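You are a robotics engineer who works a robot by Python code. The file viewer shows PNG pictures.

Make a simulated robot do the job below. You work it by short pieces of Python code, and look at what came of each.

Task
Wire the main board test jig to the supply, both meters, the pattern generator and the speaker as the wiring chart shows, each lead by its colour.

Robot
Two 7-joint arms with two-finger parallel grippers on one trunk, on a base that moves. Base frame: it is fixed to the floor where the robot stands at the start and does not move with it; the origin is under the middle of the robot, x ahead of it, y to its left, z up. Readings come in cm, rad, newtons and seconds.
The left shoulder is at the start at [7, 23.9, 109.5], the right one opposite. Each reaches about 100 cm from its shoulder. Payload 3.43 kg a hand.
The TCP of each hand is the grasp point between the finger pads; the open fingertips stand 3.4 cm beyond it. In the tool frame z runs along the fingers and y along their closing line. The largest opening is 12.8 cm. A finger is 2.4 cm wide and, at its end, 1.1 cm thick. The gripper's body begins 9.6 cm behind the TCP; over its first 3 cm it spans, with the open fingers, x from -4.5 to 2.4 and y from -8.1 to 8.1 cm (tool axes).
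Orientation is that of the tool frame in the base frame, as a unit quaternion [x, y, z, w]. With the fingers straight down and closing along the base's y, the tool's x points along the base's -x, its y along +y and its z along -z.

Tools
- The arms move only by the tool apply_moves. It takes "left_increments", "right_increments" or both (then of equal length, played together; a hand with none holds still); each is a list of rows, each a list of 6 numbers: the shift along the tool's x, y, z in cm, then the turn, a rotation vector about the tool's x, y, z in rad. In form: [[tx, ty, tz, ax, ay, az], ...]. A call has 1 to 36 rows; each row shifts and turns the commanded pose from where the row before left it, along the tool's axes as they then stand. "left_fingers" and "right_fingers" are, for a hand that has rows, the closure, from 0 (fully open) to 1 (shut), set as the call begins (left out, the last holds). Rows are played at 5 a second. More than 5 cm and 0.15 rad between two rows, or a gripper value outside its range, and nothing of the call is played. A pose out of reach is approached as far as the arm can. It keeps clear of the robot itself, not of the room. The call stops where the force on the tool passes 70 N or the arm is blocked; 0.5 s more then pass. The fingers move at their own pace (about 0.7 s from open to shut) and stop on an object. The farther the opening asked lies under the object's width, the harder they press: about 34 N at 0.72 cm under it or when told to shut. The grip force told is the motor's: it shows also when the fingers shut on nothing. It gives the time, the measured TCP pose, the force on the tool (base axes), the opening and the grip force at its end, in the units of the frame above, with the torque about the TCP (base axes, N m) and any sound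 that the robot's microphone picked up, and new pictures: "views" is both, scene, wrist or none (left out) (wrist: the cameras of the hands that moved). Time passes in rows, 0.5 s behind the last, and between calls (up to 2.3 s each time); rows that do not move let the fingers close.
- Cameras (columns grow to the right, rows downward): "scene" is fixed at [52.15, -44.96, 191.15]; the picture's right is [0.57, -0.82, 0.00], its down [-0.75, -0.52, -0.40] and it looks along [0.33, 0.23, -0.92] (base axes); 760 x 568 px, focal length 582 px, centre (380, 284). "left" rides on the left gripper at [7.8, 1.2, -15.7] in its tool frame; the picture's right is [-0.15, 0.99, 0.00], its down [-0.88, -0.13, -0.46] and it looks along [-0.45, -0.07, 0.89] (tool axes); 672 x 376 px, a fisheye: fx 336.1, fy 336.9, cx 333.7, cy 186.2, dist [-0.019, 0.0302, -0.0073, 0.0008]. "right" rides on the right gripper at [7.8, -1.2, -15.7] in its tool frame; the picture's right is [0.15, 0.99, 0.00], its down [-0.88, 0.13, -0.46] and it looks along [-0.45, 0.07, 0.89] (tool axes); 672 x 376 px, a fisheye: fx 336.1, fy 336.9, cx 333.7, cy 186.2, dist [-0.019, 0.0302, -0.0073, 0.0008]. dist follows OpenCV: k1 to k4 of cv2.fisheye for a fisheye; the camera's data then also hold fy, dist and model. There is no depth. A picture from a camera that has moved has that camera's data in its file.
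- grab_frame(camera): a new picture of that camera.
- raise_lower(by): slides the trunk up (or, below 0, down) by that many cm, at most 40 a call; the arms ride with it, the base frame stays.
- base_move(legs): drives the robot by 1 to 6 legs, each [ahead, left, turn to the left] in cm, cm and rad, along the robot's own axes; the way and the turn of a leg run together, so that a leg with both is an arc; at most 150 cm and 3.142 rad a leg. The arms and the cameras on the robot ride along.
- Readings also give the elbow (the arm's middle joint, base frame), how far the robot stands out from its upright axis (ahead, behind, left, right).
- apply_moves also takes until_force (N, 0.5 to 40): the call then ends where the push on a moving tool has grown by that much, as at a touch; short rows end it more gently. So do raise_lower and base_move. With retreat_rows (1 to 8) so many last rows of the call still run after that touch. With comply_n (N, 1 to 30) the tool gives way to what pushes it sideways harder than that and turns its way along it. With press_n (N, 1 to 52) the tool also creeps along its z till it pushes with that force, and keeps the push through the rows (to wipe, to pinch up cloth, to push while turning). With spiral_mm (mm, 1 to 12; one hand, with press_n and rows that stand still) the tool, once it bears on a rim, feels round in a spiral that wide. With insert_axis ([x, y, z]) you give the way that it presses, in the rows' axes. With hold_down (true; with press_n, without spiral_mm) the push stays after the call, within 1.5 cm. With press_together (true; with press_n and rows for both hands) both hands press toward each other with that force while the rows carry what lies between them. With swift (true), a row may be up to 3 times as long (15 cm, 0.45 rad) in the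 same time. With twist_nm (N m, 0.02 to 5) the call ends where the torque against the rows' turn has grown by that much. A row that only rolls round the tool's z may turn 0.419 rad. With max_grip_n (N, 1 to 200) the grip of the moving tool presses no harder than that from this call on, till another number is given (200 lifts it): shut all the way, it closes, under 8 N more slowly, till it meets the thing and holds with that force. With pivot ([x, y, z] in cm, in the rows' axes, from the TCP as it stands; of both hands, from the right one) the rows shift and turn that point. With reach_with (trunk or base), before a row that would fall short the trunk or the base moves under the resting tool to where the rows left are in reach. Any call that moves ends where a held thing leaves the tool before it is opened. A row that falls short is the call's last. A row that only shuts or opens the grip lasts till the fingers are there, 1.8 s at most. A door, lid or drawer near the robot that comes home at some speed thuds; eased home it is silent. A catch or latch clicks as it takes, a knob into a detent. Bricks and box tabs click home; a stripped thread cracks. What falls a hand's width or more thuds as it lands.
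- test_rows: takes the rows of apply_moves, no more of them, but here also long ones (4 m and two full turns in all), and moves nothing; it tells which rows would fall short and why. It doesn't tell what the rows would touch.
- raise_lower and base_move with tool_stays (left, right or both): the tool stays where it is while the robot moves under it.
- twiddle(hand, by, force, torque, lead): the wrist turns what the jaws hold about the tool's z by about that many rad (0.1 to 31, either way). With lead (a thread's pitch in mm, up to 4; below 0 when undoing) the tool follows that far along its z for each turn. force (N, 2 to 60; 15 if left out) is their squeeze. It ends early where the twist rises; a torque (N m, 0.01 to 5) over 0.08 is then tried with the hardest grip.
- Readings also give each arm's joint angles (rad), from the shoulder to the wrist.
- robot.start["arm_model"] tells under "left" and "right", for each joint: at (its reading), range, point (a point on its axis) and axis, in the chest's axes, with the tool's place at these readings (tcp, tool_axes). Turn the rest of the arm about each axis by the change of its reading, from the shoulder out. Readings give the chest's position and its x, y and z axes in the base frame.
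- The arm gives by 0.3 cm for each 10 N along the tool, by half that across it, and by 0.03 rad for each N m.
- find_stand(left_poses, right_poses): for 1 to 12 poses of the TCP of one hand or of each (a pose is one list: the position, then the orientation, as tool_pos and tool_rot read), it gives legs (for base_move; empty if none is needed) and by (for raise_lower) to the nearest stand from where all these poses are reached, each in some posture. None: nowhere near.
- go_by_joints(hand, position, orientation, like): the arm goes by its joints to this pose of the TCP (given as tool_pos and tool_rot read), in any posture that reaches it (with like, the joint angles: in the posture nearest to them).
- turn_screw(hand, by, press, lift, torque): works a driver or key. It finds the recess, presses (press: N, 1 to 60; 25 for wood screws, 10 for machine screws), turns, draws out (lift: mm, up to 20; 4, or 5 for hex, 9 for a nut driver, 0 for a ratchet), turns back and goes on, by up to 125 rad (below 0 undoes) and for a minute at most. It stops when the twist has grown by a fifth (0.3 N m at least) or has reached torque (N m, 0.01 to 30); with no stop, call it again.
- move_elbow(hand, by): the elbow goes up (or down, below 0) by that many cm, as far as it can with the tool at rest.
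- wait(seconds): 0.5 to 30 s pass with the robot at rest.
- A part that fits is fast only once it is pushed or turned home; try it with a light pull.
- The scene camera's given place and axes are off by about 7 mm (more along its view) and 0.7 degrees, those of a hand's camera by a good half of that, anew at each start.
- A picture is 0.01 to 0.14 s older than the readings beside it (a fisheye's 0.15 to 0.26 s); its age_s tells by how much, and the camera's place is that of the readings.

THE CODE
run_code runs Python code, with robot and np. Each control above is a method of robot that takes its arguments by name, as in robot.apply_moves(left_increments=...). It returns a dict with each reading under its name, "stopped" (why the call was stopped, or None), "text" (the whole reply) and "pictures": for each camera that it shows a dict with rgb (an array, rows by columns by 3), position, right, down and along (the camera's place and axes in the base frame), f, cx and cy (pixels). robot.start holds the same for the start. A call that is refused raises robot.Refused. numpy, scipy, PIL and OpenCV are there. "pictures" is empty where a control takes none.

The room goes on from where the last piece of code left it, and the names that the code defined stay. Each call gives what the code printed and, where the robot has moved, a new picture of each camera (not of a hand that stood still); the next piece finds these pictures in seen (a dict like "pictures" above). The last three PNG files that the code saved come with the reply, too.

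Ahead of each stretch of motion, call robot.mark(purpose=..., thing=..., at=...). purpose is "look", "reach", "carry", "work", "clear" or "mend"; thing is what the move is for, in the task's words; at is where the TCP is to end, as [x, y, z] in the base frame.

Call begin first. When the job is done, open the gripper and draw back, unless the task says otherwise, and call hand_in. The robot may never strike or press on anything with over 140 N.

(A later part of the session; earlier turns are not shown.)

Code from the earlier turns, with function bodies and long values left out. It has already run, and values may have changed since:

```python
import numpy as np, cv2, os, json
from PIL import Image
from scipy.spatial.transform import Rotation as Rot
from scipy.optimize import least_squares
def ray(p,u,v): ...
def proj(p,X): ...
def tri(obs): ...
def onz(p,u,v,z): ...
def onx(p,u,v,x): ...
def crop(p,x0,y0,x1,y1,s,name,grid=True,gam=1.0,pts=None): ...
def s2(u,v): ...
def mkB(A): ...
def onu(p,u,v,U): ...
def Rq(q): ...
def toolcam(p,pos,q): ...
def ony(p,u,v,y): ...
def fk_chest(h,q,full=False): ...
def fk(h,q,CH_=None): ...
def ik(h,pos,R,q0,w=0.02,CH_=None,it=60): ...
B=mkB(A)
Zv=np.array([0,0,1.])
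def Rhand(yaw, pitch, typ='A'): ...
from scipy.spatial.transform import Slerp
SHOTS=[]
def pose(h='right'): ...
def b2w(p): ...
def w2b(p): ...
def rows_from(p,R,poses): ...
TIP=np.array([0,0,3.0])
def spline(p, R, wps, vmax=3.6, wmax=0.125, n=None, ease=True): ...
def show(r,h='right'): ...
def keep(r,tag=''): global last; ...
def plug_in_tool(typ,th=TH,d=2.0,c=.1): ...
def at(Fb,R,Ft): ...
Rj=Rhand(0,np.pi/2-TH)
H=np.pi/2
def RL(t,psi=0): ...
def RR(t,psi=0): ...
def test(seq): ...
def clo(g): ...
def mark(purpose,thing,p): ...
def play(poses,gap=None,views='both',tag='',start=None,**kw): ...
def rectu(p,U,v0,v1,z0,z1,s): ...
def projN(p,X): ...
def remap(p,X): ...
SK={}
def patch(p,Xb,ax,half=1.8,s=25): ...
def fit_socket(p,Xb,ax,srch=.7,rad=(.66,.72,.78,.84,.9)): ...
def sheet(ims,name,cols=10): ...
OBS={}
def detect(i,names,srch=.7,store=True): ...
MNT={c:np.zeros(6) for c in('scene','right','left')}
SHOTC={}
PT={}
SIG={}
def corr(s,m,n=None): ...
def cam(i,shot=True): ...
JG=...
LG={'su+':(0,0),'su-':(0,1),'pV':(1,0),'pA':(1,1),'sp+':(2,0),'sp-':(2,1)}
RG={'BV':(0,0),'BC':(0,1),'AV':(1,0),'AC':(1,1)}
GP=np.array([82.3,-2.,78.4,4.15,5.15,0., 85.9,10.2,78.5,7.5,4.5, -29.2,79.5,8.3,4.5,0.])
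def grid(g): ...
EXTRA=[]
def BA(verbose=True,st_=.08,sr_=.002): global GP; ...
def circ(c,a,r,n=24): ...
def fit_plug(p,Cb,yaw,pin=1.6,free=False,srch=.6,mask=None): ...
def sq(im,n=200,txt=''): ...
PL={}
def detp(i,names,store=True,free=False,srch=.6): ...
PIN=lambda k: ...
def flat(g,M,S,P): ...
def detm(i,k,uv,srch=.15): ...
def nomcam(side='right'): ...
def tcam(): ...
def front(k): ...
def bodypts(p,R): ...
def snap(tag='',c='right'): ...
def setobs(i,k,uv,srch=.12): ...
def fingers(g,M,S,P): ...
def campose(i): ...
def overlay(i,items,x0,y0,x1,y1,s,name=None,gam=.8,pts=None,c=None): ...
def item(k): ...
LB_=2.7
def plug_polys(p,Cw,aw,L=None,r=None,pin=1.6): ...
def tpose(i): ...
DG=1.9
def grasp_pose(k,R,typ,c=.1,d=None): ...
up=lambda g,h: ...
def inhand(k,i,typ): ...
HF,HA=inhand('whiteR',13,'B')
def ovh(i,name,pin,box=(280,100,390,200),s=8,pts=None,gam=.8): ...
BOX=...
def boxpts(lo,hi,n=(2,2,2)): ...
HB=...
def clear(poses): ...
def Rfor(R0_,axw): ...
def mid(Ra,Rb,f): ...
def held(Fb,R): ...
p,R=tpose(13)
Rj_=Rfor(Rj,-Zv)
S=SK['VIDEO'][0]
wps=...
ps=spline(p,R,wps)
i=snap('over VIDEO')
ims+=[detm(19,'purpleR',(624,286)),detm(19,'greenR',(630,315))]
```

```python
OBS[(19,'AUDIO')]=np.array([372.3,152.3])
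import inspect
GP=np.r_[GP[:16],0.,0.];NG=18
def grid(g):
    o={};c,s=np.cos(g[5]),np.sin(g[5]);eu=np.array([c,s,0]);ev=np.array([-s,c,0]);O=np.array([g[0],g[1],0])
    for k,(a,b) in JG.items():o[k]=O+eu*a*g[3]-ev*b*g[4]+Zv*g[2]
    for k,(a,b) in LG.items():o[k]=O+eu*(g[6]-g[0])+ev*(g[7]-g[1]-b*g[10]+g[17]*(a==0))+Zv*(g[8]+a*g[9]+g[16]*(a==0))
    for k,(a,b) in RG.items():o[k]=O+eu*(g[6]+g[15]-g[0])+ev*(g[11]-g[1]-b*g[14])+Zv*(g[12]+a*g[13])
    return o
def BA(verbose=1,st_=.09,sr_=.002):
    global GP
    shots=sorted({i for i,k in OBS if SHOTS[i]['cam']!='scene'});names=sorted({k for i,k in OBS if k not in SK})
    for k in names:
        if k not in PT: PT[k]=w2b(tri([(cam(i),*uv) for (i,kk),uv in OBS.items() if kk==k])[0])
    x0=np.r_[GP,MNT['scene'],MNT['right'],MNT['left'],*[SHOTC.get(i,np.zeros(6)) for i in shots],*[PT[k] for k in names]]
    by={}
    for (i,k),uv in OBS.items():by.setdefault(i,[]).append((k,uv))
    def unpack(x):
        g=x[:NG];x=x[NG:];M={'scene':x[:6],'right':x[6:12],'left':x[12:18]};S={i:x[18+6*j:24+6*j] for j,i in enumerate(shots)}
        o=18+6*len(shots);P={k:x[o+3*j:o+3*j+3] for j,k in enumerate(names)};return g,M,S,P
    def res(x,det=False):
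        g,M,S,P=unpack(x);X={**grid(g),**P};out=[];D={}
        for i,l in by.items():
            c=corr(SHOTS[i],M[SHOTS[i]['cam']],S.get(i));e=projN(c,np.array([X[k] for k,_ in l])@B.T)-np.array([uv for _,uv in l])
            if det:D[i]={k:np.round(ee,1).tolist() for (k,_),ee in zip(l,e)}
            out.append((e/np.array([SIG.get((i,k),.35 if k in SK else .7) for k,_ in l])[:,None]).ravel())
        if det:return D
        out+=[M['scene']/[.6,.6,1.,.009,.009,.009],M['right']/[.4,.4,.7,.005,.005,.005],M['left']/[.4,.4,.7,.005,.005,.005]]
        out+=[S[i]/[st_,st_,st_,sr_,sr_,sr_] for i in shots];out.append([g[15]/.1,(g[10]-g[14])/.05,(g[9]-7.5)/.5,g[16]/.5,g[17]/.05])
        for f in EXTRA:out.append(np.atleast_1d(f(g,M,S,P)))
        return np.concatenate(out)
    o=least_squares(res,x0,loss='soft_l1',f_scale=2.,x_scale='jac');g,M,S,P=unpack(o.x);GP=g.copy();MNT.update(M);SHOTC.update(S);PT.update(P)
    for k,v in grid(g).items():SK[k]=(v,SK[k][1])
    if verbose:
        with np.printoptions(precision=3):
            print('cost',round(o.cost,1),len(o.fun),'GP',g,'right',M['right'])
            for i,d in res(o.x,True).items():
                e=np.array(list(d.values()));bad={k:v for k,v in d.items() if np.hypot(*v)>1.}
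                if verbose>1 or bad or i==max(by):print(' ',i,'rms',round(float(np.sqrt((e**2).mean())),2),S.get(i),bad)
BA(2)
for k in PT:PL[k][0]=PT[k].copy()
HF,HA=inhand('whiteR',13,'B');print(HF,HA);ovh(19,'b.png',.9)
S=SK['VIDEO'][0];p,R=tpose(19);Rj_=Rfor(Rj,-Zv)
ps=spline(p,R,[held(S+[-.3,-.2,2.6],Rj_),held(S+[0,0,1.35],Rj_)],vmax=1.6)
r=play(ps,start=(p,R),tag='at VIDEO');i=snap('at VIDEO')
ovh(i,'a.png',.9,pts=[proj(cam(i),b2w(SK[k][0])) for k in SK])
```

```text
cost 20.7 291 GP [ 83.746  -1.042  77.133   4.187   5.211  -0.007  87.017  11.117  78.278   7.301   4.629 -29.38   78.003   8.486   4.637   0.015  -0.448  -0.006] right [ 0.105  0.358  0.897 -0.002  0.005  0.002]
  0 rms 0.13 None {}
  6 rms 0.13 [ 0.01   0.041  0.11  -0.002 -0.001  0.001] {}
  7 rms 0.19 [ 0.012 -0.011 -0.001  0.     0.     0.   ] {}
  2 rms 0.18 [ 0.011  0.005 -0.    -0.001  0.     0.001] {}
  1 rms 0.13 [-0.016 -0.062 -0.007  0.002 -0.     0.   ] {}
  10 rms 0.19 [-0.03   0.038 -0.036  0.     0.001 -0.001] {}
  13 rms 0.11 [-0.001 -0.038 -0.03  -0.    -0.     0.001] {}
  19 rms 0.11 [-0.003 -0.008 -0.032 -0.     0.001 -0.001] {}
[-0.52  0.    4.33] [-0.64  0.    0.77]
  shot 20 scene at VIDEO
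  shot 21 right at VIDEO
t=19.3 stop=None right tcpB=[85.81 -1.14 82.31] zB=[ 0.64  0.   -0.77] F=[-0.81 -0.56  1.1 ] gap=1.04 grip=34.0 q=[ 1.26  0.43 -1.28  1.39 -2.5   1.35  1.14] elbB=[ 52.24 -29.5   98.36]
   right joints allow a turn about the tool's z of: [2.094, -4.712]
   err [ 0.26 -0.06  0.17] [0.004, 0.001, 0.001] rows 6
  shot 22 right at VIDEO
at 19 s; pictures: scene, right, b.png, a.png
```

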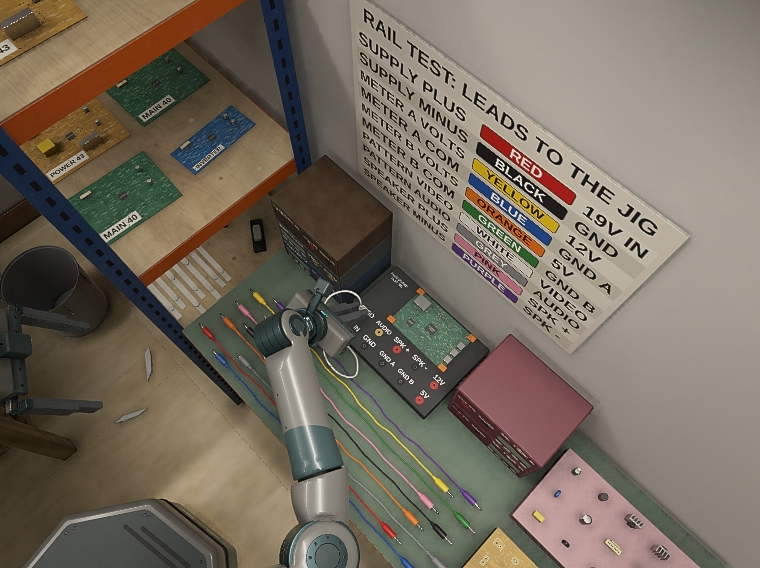

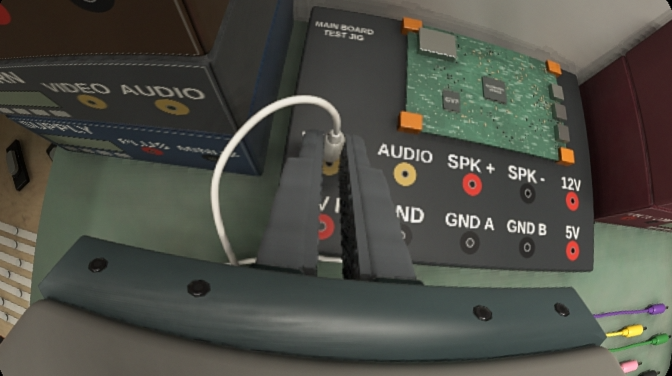

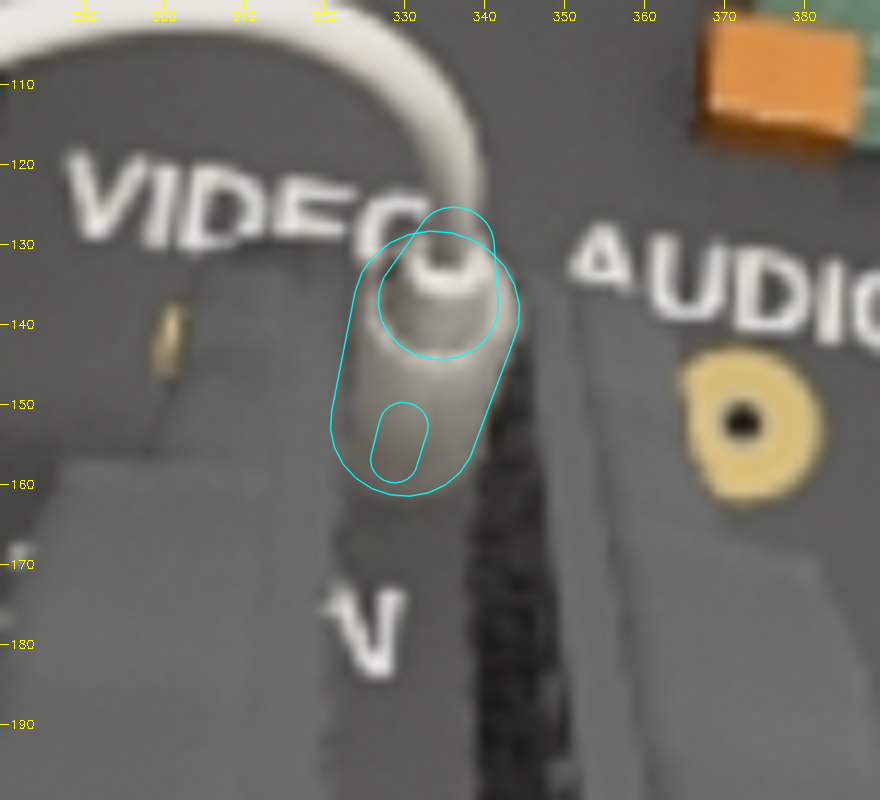

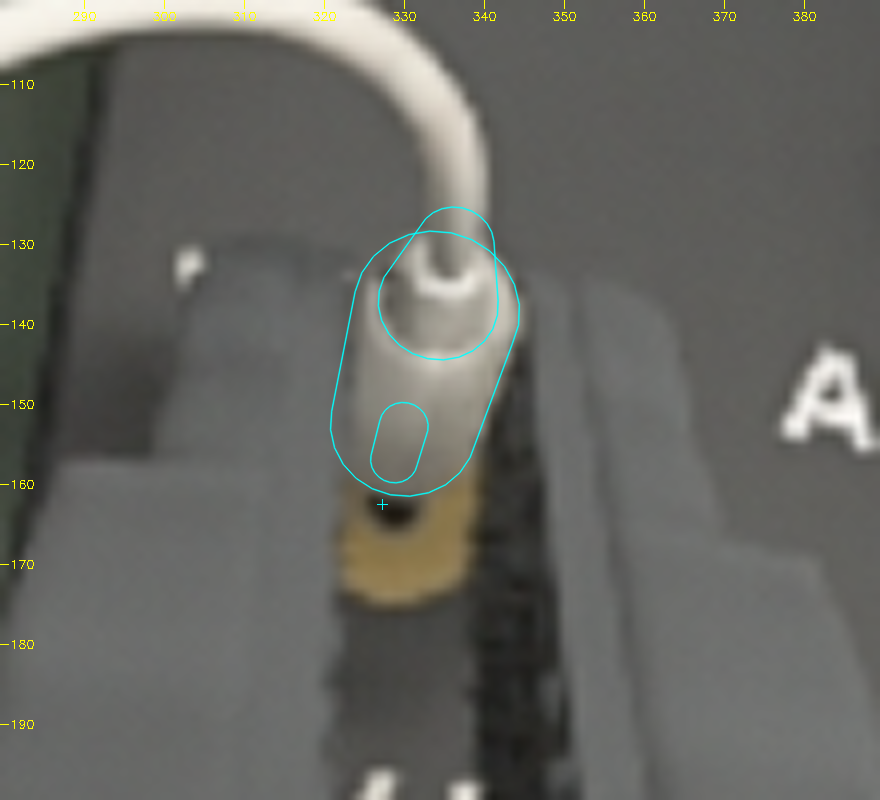

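```python
def auto(i,names,srch=.25):
    ims=[]
    for k in names:
        c=cam(i);uv=proj(c,b2w(SK[k][0]))
        if not(8<uv[0]<664 and 8<uv[1]<368):continue
        uv,X,rad,q,im=fit_socket(c,*SK[k],srch=srch);ok=abs(rad-.805)<.035 and np.linalg.norm(X-SK[k][0])<srch+.15 and q>6
        if ok:OBS[(i,k)]=uv
        ims.append(sq((255*(im/255.)**.7).astype(np.uint8),110,f'{k} {"ok" if ok else "NO"}'))
    return ims
def offs(i,k):
    p,R=tpose(i);F=w2b(p+R@HF);a=w2b(R@HA);S=SK[k][0];t=(S-F)@a
    print('front',F,'axis',np.round(a,3).tolist(),'dist along',round(t,2),'lateral need',S-(F+a*t));return S-(F+a*t),t
ims=auto(22,['AUDIO','SPK+','SPK-','12V','GNDA','GNDB','5V','pV','pA','su+']);OBS[(22,'VIDEO')]=np.array([328.8,162.6]);SIG[(22,'VIDEO')]=.5
sheet(ims,'a.png');BA();HF,HA=inhand('whiteR',13,'B');print(HF);offs(22,'VIDEO')
```

```text
cost 22.1 319 GP [ 83.75   -1.089  77.137   4.192   5.207  -0.007  86.999  11.047  78.339   7.279   4.62  -29.41   78.008   8.476   4.632   0.034  -0.476  -0.012] right [ 0.116  0.355  0.94  -0.002  0.004  0.003]
  22 rms 0.07 [-0.028 -0.02   0.06  -0.    -0.001  0.001] {}
[-0.52  0.    4.35]
front [88.15 -1.05 78.62] axis [-0.001, 0.002, -1.0] dist along 1.48 lateral need [-0.21 -0.07  0.  ]
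at 19 s; pictures: a.png
```

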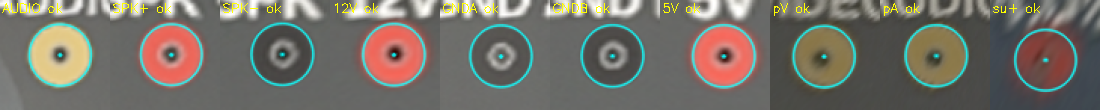

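```python
def line(p,R,d0,a,dist,step=.15):
    # first row takes out the side offset d0, then straight on along a
    n=int(np.ceil(dist/step));return [(p+b2w(d0)+b2w(a)*dist*(j+1)/n,R) for j in range(n)]
p,R=tpose(22);d,t=offs(22,'VIDEO')
mark('work','push white lead plug into jig VIDEO',held(SK['VIDEO'][0],R)[0])
r=play(line(p,R,d,[0,0,-1],t+.1),start=(p,R),until_force=6.,tag='in VIDEO');i=snap('in VIDEO')
ims=auto(i,['AUDIO','SPK+','SPK-','12V','GNDA','GNDB','5V','pV','pA']);BA();offs(i,'VIDEO')
ovh(i,'a.png',.9,pts=[proj(cam(i),b2w(SK[k][0])) for k in SK])
```

```text
front [88.15 -1.05 78.62] axis [-0.001, 0.002, -1.0] dist along 1.48 lateral need [-0.21 -0.07  0.  ]
  shot 23 scene in VIDEO
  shot 24 right in VIDEO
t=21.7 stop=stopped in row 10 (right hand): the force on the tool changed by as much as was asked; the commanded pose now lies on the row's line, as far along as the tool got right tcpB=[85.54 -1.26 81.39] zB=[ 0.64  0.01 -0.77] F=[1.34 0.97 0.2 ] gap=1.0 grip=34.1 q=[ 1.25  0.43 -1.28  1.4  -2.51  1.34  1.14] elbB=[ 52.   -29.99  97.89]
   right joints allow a turn about the tool's z of: [2.094, -4.712] | stopped in row 10 (right hand): the force on the tool changed by as much as was asked; the commanded pose now lies on the row's line, as far along as the tool got
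   err [-0.02 -0.13  0.68] [0.004, 0.0, 0.001] rows 11
  shot 25 right in VIDEO
cost 23.1 343 GP [ 83.747  -1.12   77.119   4.19    5.205  -0.007  86.989  11.008  78.344   7.27    4.618 -29.428  77.99    8.472   4.63    0.041  -0.48   -0.012] right [ 0.119  0.34   0.969 -0.002  0.004  0.002]
  25 rms 0.06 [-0.05  -0.062  0.026  0.001 -0.    -0.001] {}
front [87.91 -1.18 77.75] axis [0.001, 0.003, -1.0] dist along 0.63 lateral need [0.03 0.03 0.  ]
at 22 s; pictures: scene, right, a.png
```

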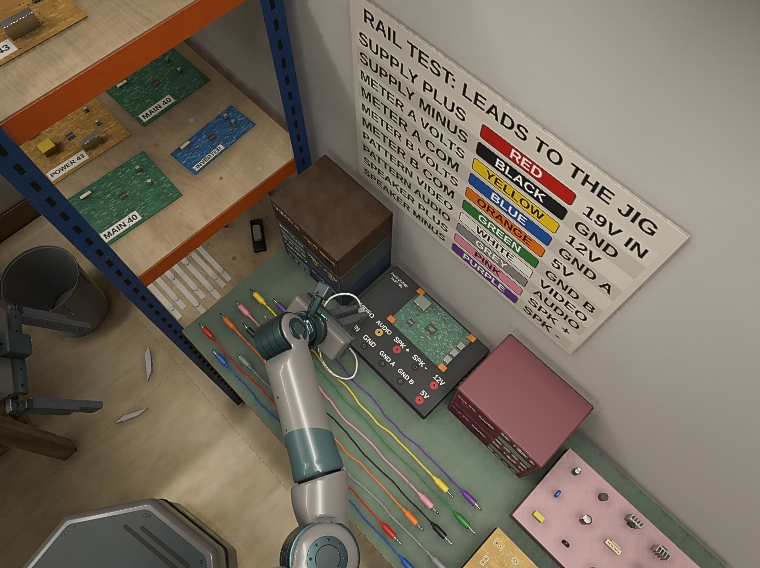

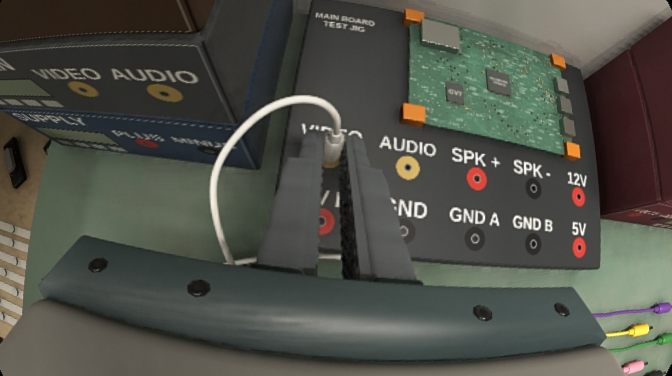

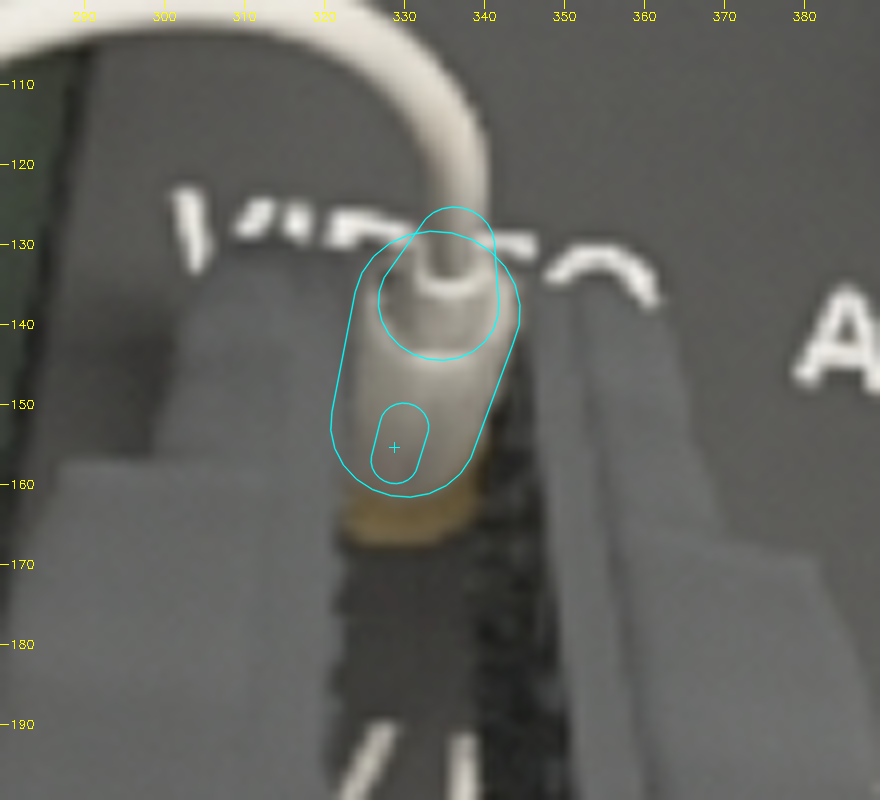

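```python
def press(n=18,sp=2,rows=4,tag='press'):
    kw=dict(spiral_mm=sp) if sp else {}
    r=robot.apply_moves(right_increments=[[0]*6]*rows,press_n=n,insert_axis=[float(x) for x in HA],views='both',**kw);keep(r,tag);show(r);return r
r=press(18,2);i=snap('pressed VIDEO')
ims=auto(i,['AUDIO','SPK+','SPK-','12V','GNDA','GNDB','5V','pV','pA']);BA();offs(i,'VIDEO')
ovh(i,'a.png',.9,pts=[proj(cam(i),b2w(SK[k][0])) for k in SK])
```

```text
shot 26 scene press
  shot 27 right press
t=38.6 stop=None right tcpB=[85.72 -1.26 81.08] zB=[ 0.65  0.01 -0.76] F=[ 1.74 -0.08  9.5 ] gap=1.05 grip=34.1 q=[ 1.23  0.44 -1.27  1.4  -2.53  1.32  1.12] elbB=[ 51.48 -30.37  97.3 ]
   right joints allow a turn about the tool's z of: [2.269, -4.712] | the right tool went since the first touch: [0.02, -0.01, -0.3]
  shot 28 right pressed VIDEO
cost 24.3 367 GP [ 83.756  -1.15   77.108   4.189   5.203  -0.008  86.996  10.966  78.353   7.262   4.614 -29.449  77.978   8.469   4.628   0.041  -0.484  -0.009] right [ 0.123  0.332  0.996 -0.002  0.004  0.002]
  28 rms 0.07 [-0.086 -0.008  0.028  0.001 -0.001 -0.001] {}
front [87.95 -1.19 77.48] axis [0.012, 0.001, -1.0] dist along 0.37 lateral need [-0.01  0.01 -0.  ]
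at 39 s; pictures: scene, right, a.png
```

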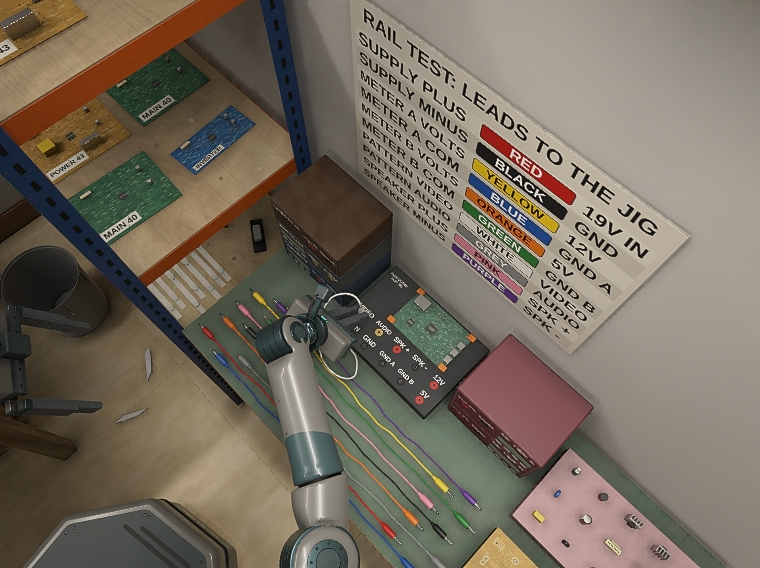

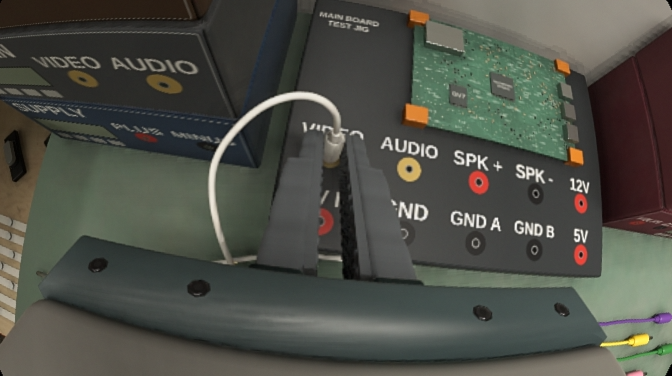

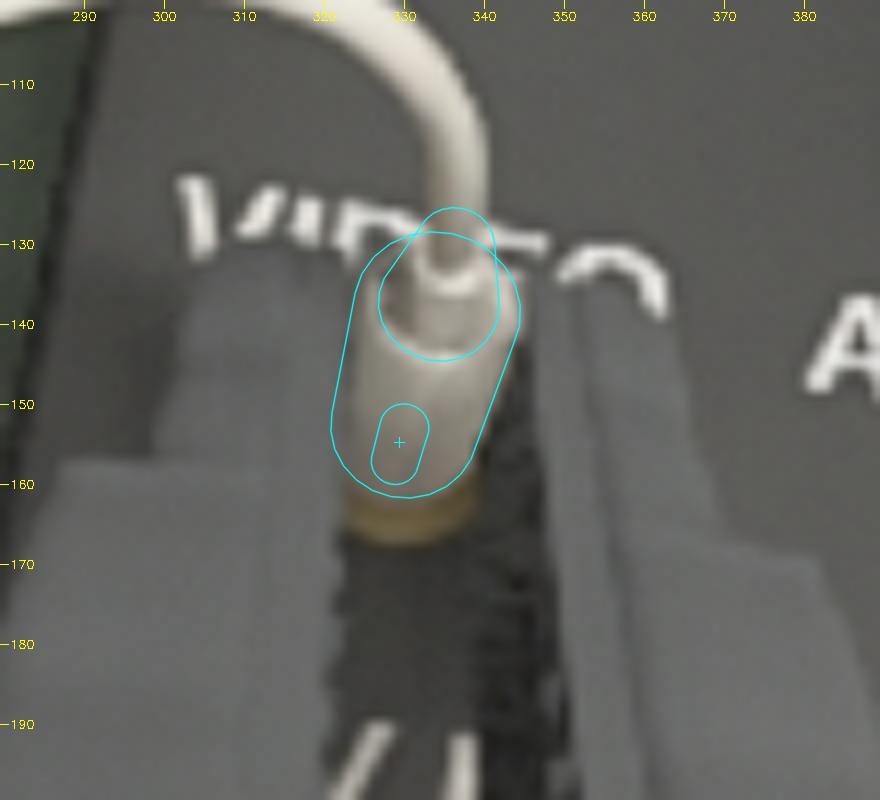

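```python
r=press(24,0,rows=5);i=snap('pressed VIDEO 2')
ims=auto(i,['AUDIO','SPK+','SPK-','12V','GNDA','GNDB','5V','pV','pA']);BA();offs(i,'VIDEO')
ovh(i,'a.png',.9,pts=[proj(cam(i),b2w(SK[k][0])) for k in SK])
j=snap('left view','left');crop(SHOTS[j],310,170,430,270,10,'b.png',gam=.7)
```

```text
shot 29 scene press
  shot 30 right press
t=39.8 stop=None right tcpB=[85.62 -1.2  80.6 ] zB=[ 0.66  0.02 -0.75] F=[-0.84 -1.48 23.2 ] gap=1.05 grip=34.2 q=[ 1.22  0.44 -1.27  1.4  -2.55  1.31  1.12] elbB=[ 51.42 -30.27  96.82]
   right joints allow a turn about the tool's z of: [2.269, -4.712] | heard: snap
  shot 31 right pressed VIDEO 2
cost 26.2 391 GP [ 83.753  -1.144  77.098   4.191   5.203  -0.007  86.995  10.978  78.341   7.265   4.616 -29.445  77.972   8.471   4.63    0.036  -0.483  -0.011] right [ 0.117  0.322  0.99  -0.002  0.004  0.003]
  31 rms 0.09 [ 0.012 -0.028 -0.061 -0.001  0.001  0.002] {}
front [87.96 -1.19 77.14] axis [0.025, 0.001, -1.0] dist along 0.05 lateral need [-0.01  0.01 -0.  ]
  shot 32 left left view
at 40 s; pictures: scene, right, a.png, b.png
```

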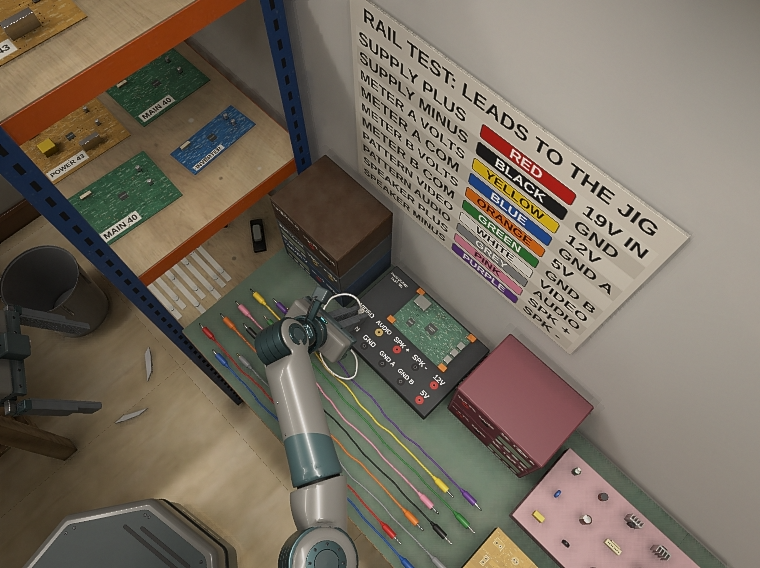

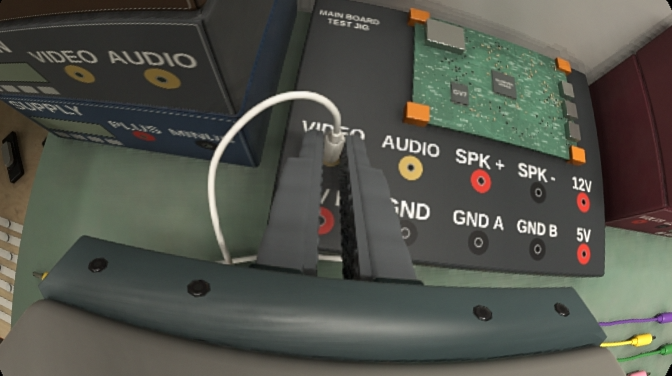

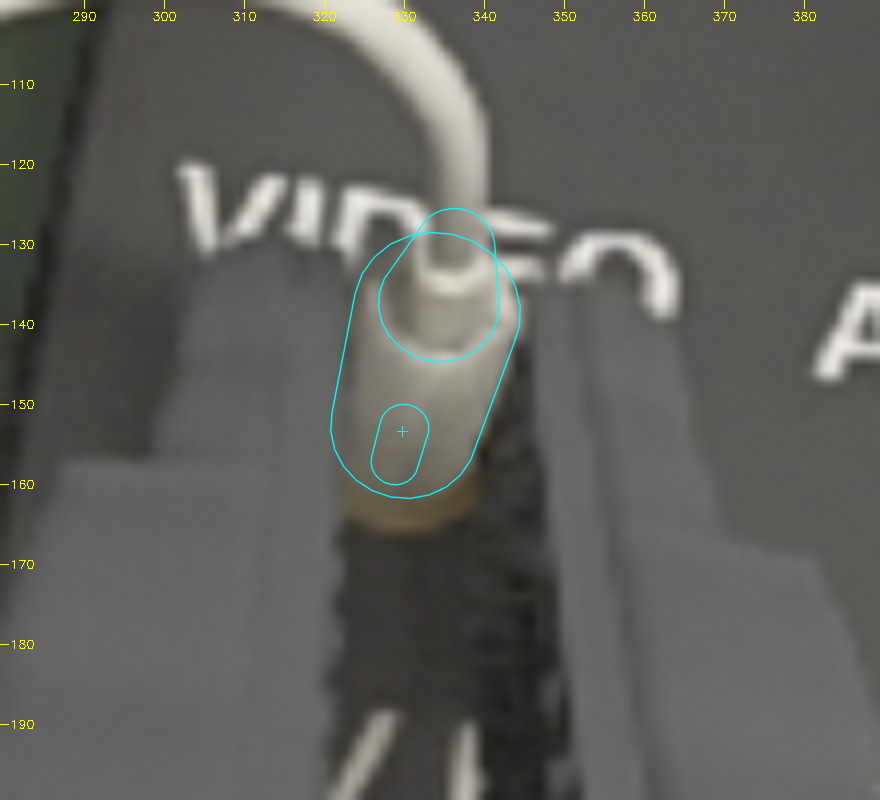

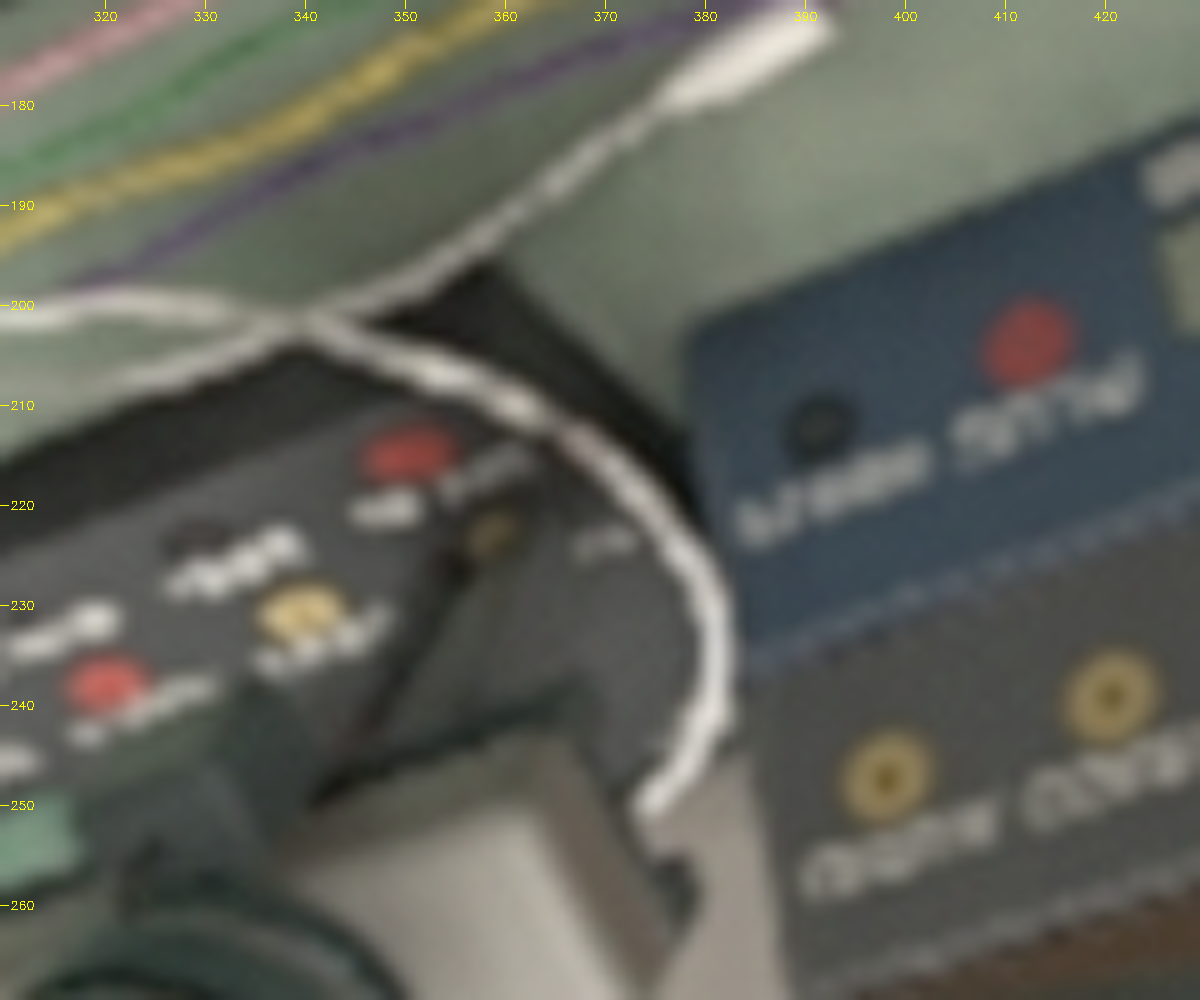

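```python
def pull(f=4.,dist=.35):
    n=int(round(dist/.05));rows=[[*map(float,-HA*.05),0,0,0]]*n
    r=robot.apply_moves(right_increments=rows,until_force=f,views='wrist');keep(r,'pull');show(r);return r
r=pull();i=snap('pulled VIDEO')
ims=auto(i,['AUDIO','SPK+','SPK-','12V','GNDA','GNDB','5V','pV','pA']);BA();offs(i,'VIDEO')
```

```text
shot 33 right pull
t=40.8 stop=stopped in row 2 (right hand): the force on the tool changed by as much as was asked; the commanded pose now lies on the row's line, as far along as the tool got right tcpB=[85.66 -1.22 80.62] zB=[ 0.66  0.02 -0.76] F=[3.28 0.93 2.7 ] gap=1.05 grip=34.4 q=[ 1.22  0.44 -1.27  1.41 -2.54  1.32  1.12] elbB=[ 51.45 -30.29  96.81]
   right joints allow a turn about the tool's z of: [2.269, -4.712] | stopped in row 2 (right hand): the force on the tool changed by as much as was asked; the commanded pose now lies on the row's line, as far along as the tool got
  shot 34 right pulled VIDEO
cost 27.3 415 GP [ 83.757  -1.147  77.102   4.191   5.203  -0.007  87.     10.967  78.356   7.26    4.614 -29.445  77.978   8.47    4.629   0.029  -0.485  -0.01 ] right [ 0.112  0.328  0.986 -0.002  0.004  0.003]
  34 rms 0.08 [-0.04   0.073 -0.03  -0.     0.001  0.   ] {}
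front [87.97 -1.18 77.13] axis [0.017, 0.001, -1.0] dist along 0.03 lateral need [-0.02  0.   -0.  ]
at 41 s; pictures: scene
```

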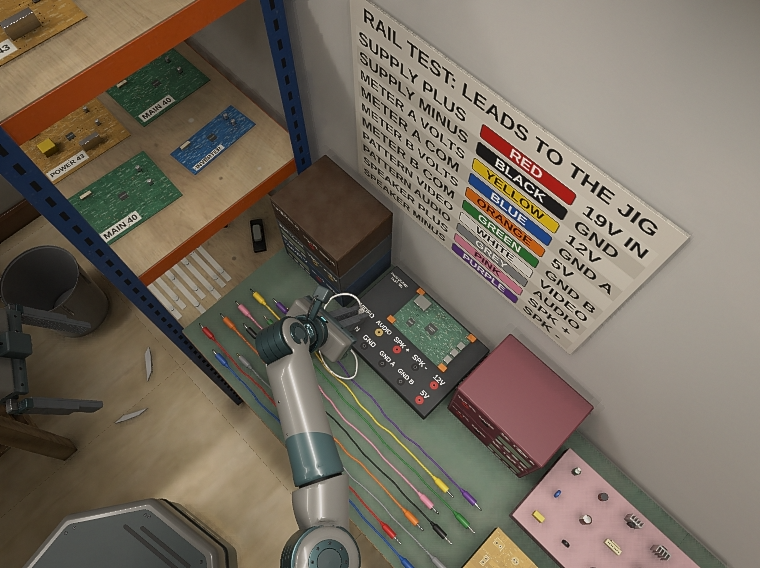

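```python
r=robot.apply_moves(right_increments=[[*map(float,-HA*.09),0,0,0]]*2+[[0]*6]*2,views='wrist');keep(r,'pull');show(r)
i=snap('pulled VIDEO')
ims=auto(i,['AUDIO','SPK+','SPK-','12V','GNDA','GNDB','5V','pV','pA']);BA();offs(i,'VIDEO')
```

```text
shot 35 right pull
t=41.7 stop=None right tcpB=[85.67 -1.24 80.78] zB=[ 0.65  0.02 -0.76] F=[ 4.37  1.64 -1.3 ] gap=1.05 grip=33.8 q=[ 1.23  0.44 -1.26  1.41 -2.53  1.32  1.12] elbB=[ 51.58 -30.24  96.77]
   right joints allow a turn about the tool's z of: [2.269, -4.712]
  shot 36 right pulled VIDEO
cost 28.1 439 GP [ 83.759  -1.153  77.108   4.191   5.202  -0.007  87.003  10.962  78.362   7.26    4.613 -29.448  77.985   8.469   4.629   0.026  -0.484  -0.01 ] right [ 0.114  0.333  0.986 -0.002  0.004  0.003]
  36 rms 0.05 [-0.024  0.045  0.019 -0.001 -0.001  0.001] {}
front [87.98 -1.19 77.14] axis [0.01, 0.003, -1.0] dist along 0.04 lateral need [-0.04  0.01 -0.  ]
at 42 s; pictures: scene
```

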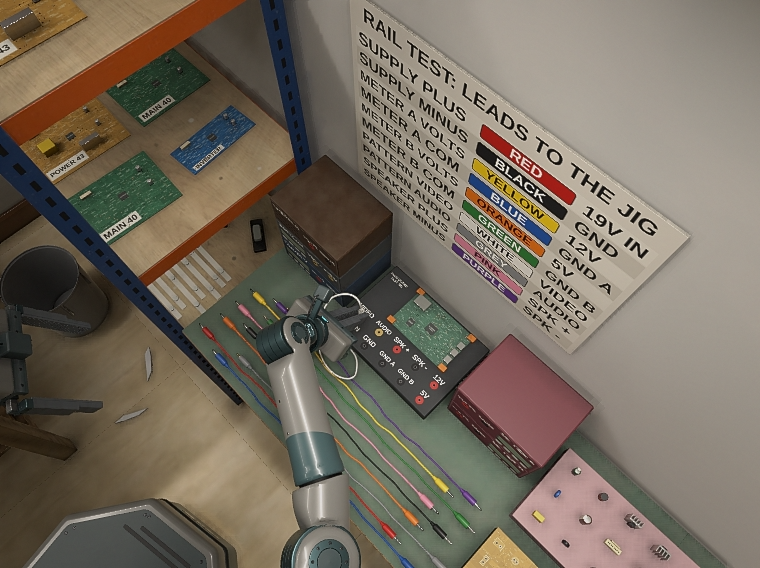

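```python
def rectz(p,u0,u1,v0,v1,z,s,name=None,gam=.8,pts=()):
    us=np.arange(u1,u0,-1/s);vs=np.arange(v1,v0,-1/s);V,U=np.meshgrid(vs,us)
    a=remap(p,np.stack([U,V,np.full_like(U,z)],-1)@B.T);a=(255*(a/255.)**gam).astype(np.uint8);st=2 if s>=30 else 5
    for v in range(int(np.ceil(v0/st))*st,int(v1)+1,st):X=int((v1-v)*s);cv2.line(a,(X,0),(X,8),(255,255,0),1);cv2.putText(a,str(v),(X-8,20),0,.42,(255,255,0),1)
    for u in range(int(np.ceil(u0/st))*st,int(u1)+1,st):Y=int((u1-u)*s);cv2.line(a,(0,Y),(8,Y),(255,255,0),1);cv2.putText(a,str(u),(10,Y+4),0,.42,(255,255,0),1)
    for q in pts:cv2.drawMarker(a,(int((v1-q[1])*s),int((u1-q[0])*s)),(0,255,255),cv2.MARKER_CROSS,10,1)
    if name:Image.fromarray(a).save(name)
    return a
for k in PT:PL[k][0]=PT[k].copy()
ZP=PT['purpleL'][2];print(ZP,PT['whiteL'],PT['purpleL'])
a=rectz(cam(19),70,90,-4,22,ZP,24);b=rectz(cam(32),70,90,-4,22,ZP,24);Image.fromarray(np.hstack([a,b])).save('a.png')
```

```text
74.76804641212824 [80.89 10.14 74.77] [77.7  12.84 74.77]
at 42 s; pictures: a.png
```

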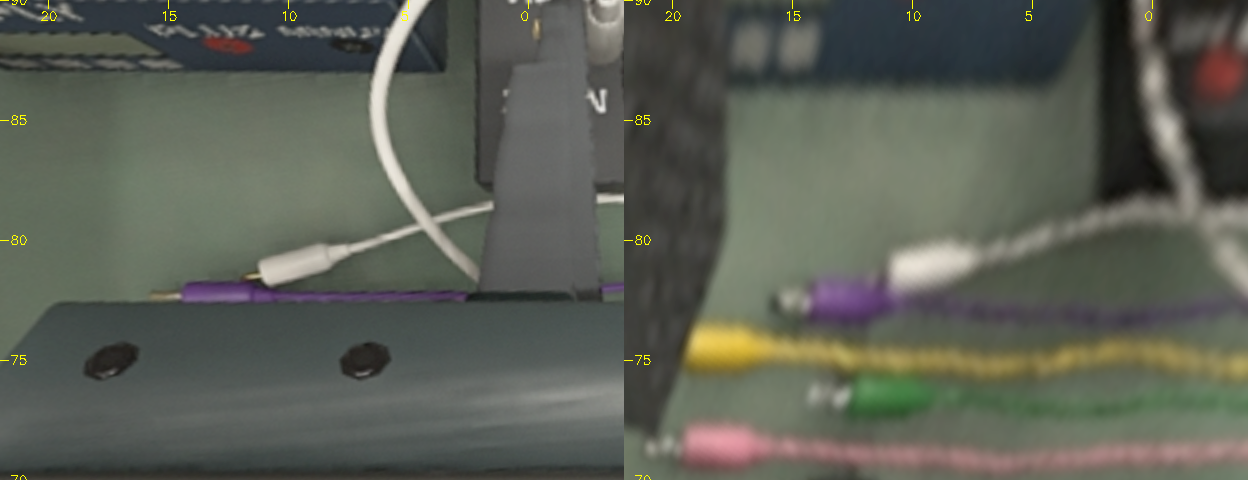

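```python
C,y,z,q,im=fit_plug(cam(19),np.array([79.0,9.8,ZP]),H+.24,pin=.9,srch=.3);print(C,y);PL['whiteL']=[C,y]
def release(i,wps,gap=2.6,back=5.,tag='',wait=2,**kw):
    p,R=tpose(i);a=(p-R[:,2]*back,R)
    return [(p,R)]*wait+spline(p,R,[a]+wps,**kw),(p,R)
ZB=ZP-.57
Rg=RL('A',.31);G=grasp_pose('whiteL',Rg,'A',c=0);pre=(G[0]+b2w([0,-1.5,5.5]),Rg)
p,R=tpose(36);m=mid(R,Rg,.3);w=(b2w([79.5,0,88.5])-m@TIP,m)
ps,s0=release(36,[w,pre],gap=2.8,back=7);print(len(ps),clear(ps[3:]),clear([G]))
mark('clear','white lead plug in jig VIDEO',(p-R[:,2]*7))
r=play(ps[:6],start=s0,gap=2.8,views='both',tag='off VIDEO')
```

```text
[79.01  9.63 74.77] 1.8480781834729176
16 {} {'jig': (2.5, 0)}
  shot 37 scene off VIDEO
  shot 38 right off VIDEO
t=44.6 stop=None right tcpB=[78.99 -1.23 88.79] zB=[ 0.65  0.13 -0.75] F=[ 0.08  0.63 -0.3 ] gap=2.87 grip=0.1 q=[ 1.28  0.56 -1.22  1.74 -2.42  1.44  1.06] elbB=[ 51.12 -35.05  99.6 ]
   right joints allow a turn about the tool's z of: [2.443, -4.712]
   err [ 0.14  0.16 -0.18] [-0.01, 0.008, -0.002] rows 6
at 45 s; pictures: scene, right
```

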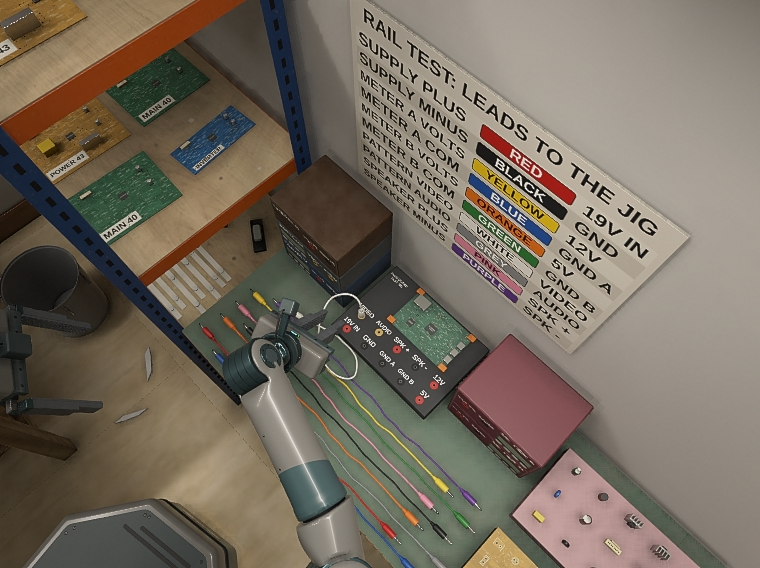

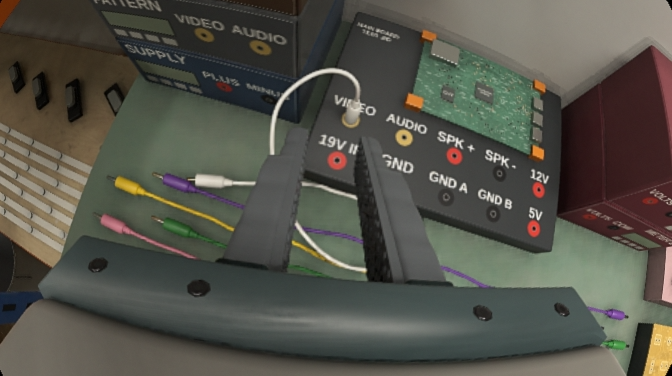

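```python
mark('reach','white lead, left plug',G[0])
r=play(ps[6:],start=ps[5],tag='pre whiteL');i=snap('pre whiteL')
ims=auto(i,['pV','pA','su+','su-','19V'])
for k in('yellowL','pinkL','orangeL','greenL','purpleL'):
    try:ims.append(sq(fit_plug(cam(i),*PL[k],srch=.2)[4],110,k))
    except Exception as e:print(k,e)
sheet(ims,'b.png')
overlay(i,[item(k) for k in('whiteL','purpleL','yellowL')],200,40,480,260,5,'a.png')
```

```text
shot 39 scene pre whiteL
  shot 40 right pre whiteL
t=47.1 stop=None right tcpB=[78.37  5.73 82.86] zB=[ 0.22  0.73 -0.65] F=[ 0.65 -0.18 -0.5 ] gap=2.87 grip=0.0 q=[ 1.16  0.57 -1.16  1.39 -1.57  0.87 -0.47] elbB=[ 49.62 -36.27  95.98]
   right joints allow a turn about the tool's z of: [3.491, -2.443]
   err [-0.23 -0.13  0.06] [-0.001, 0.013, 0.005] rows 10
  shot 41 right pre whiteL
at 47 s; pictures: scene, right, b.png, a.png
```

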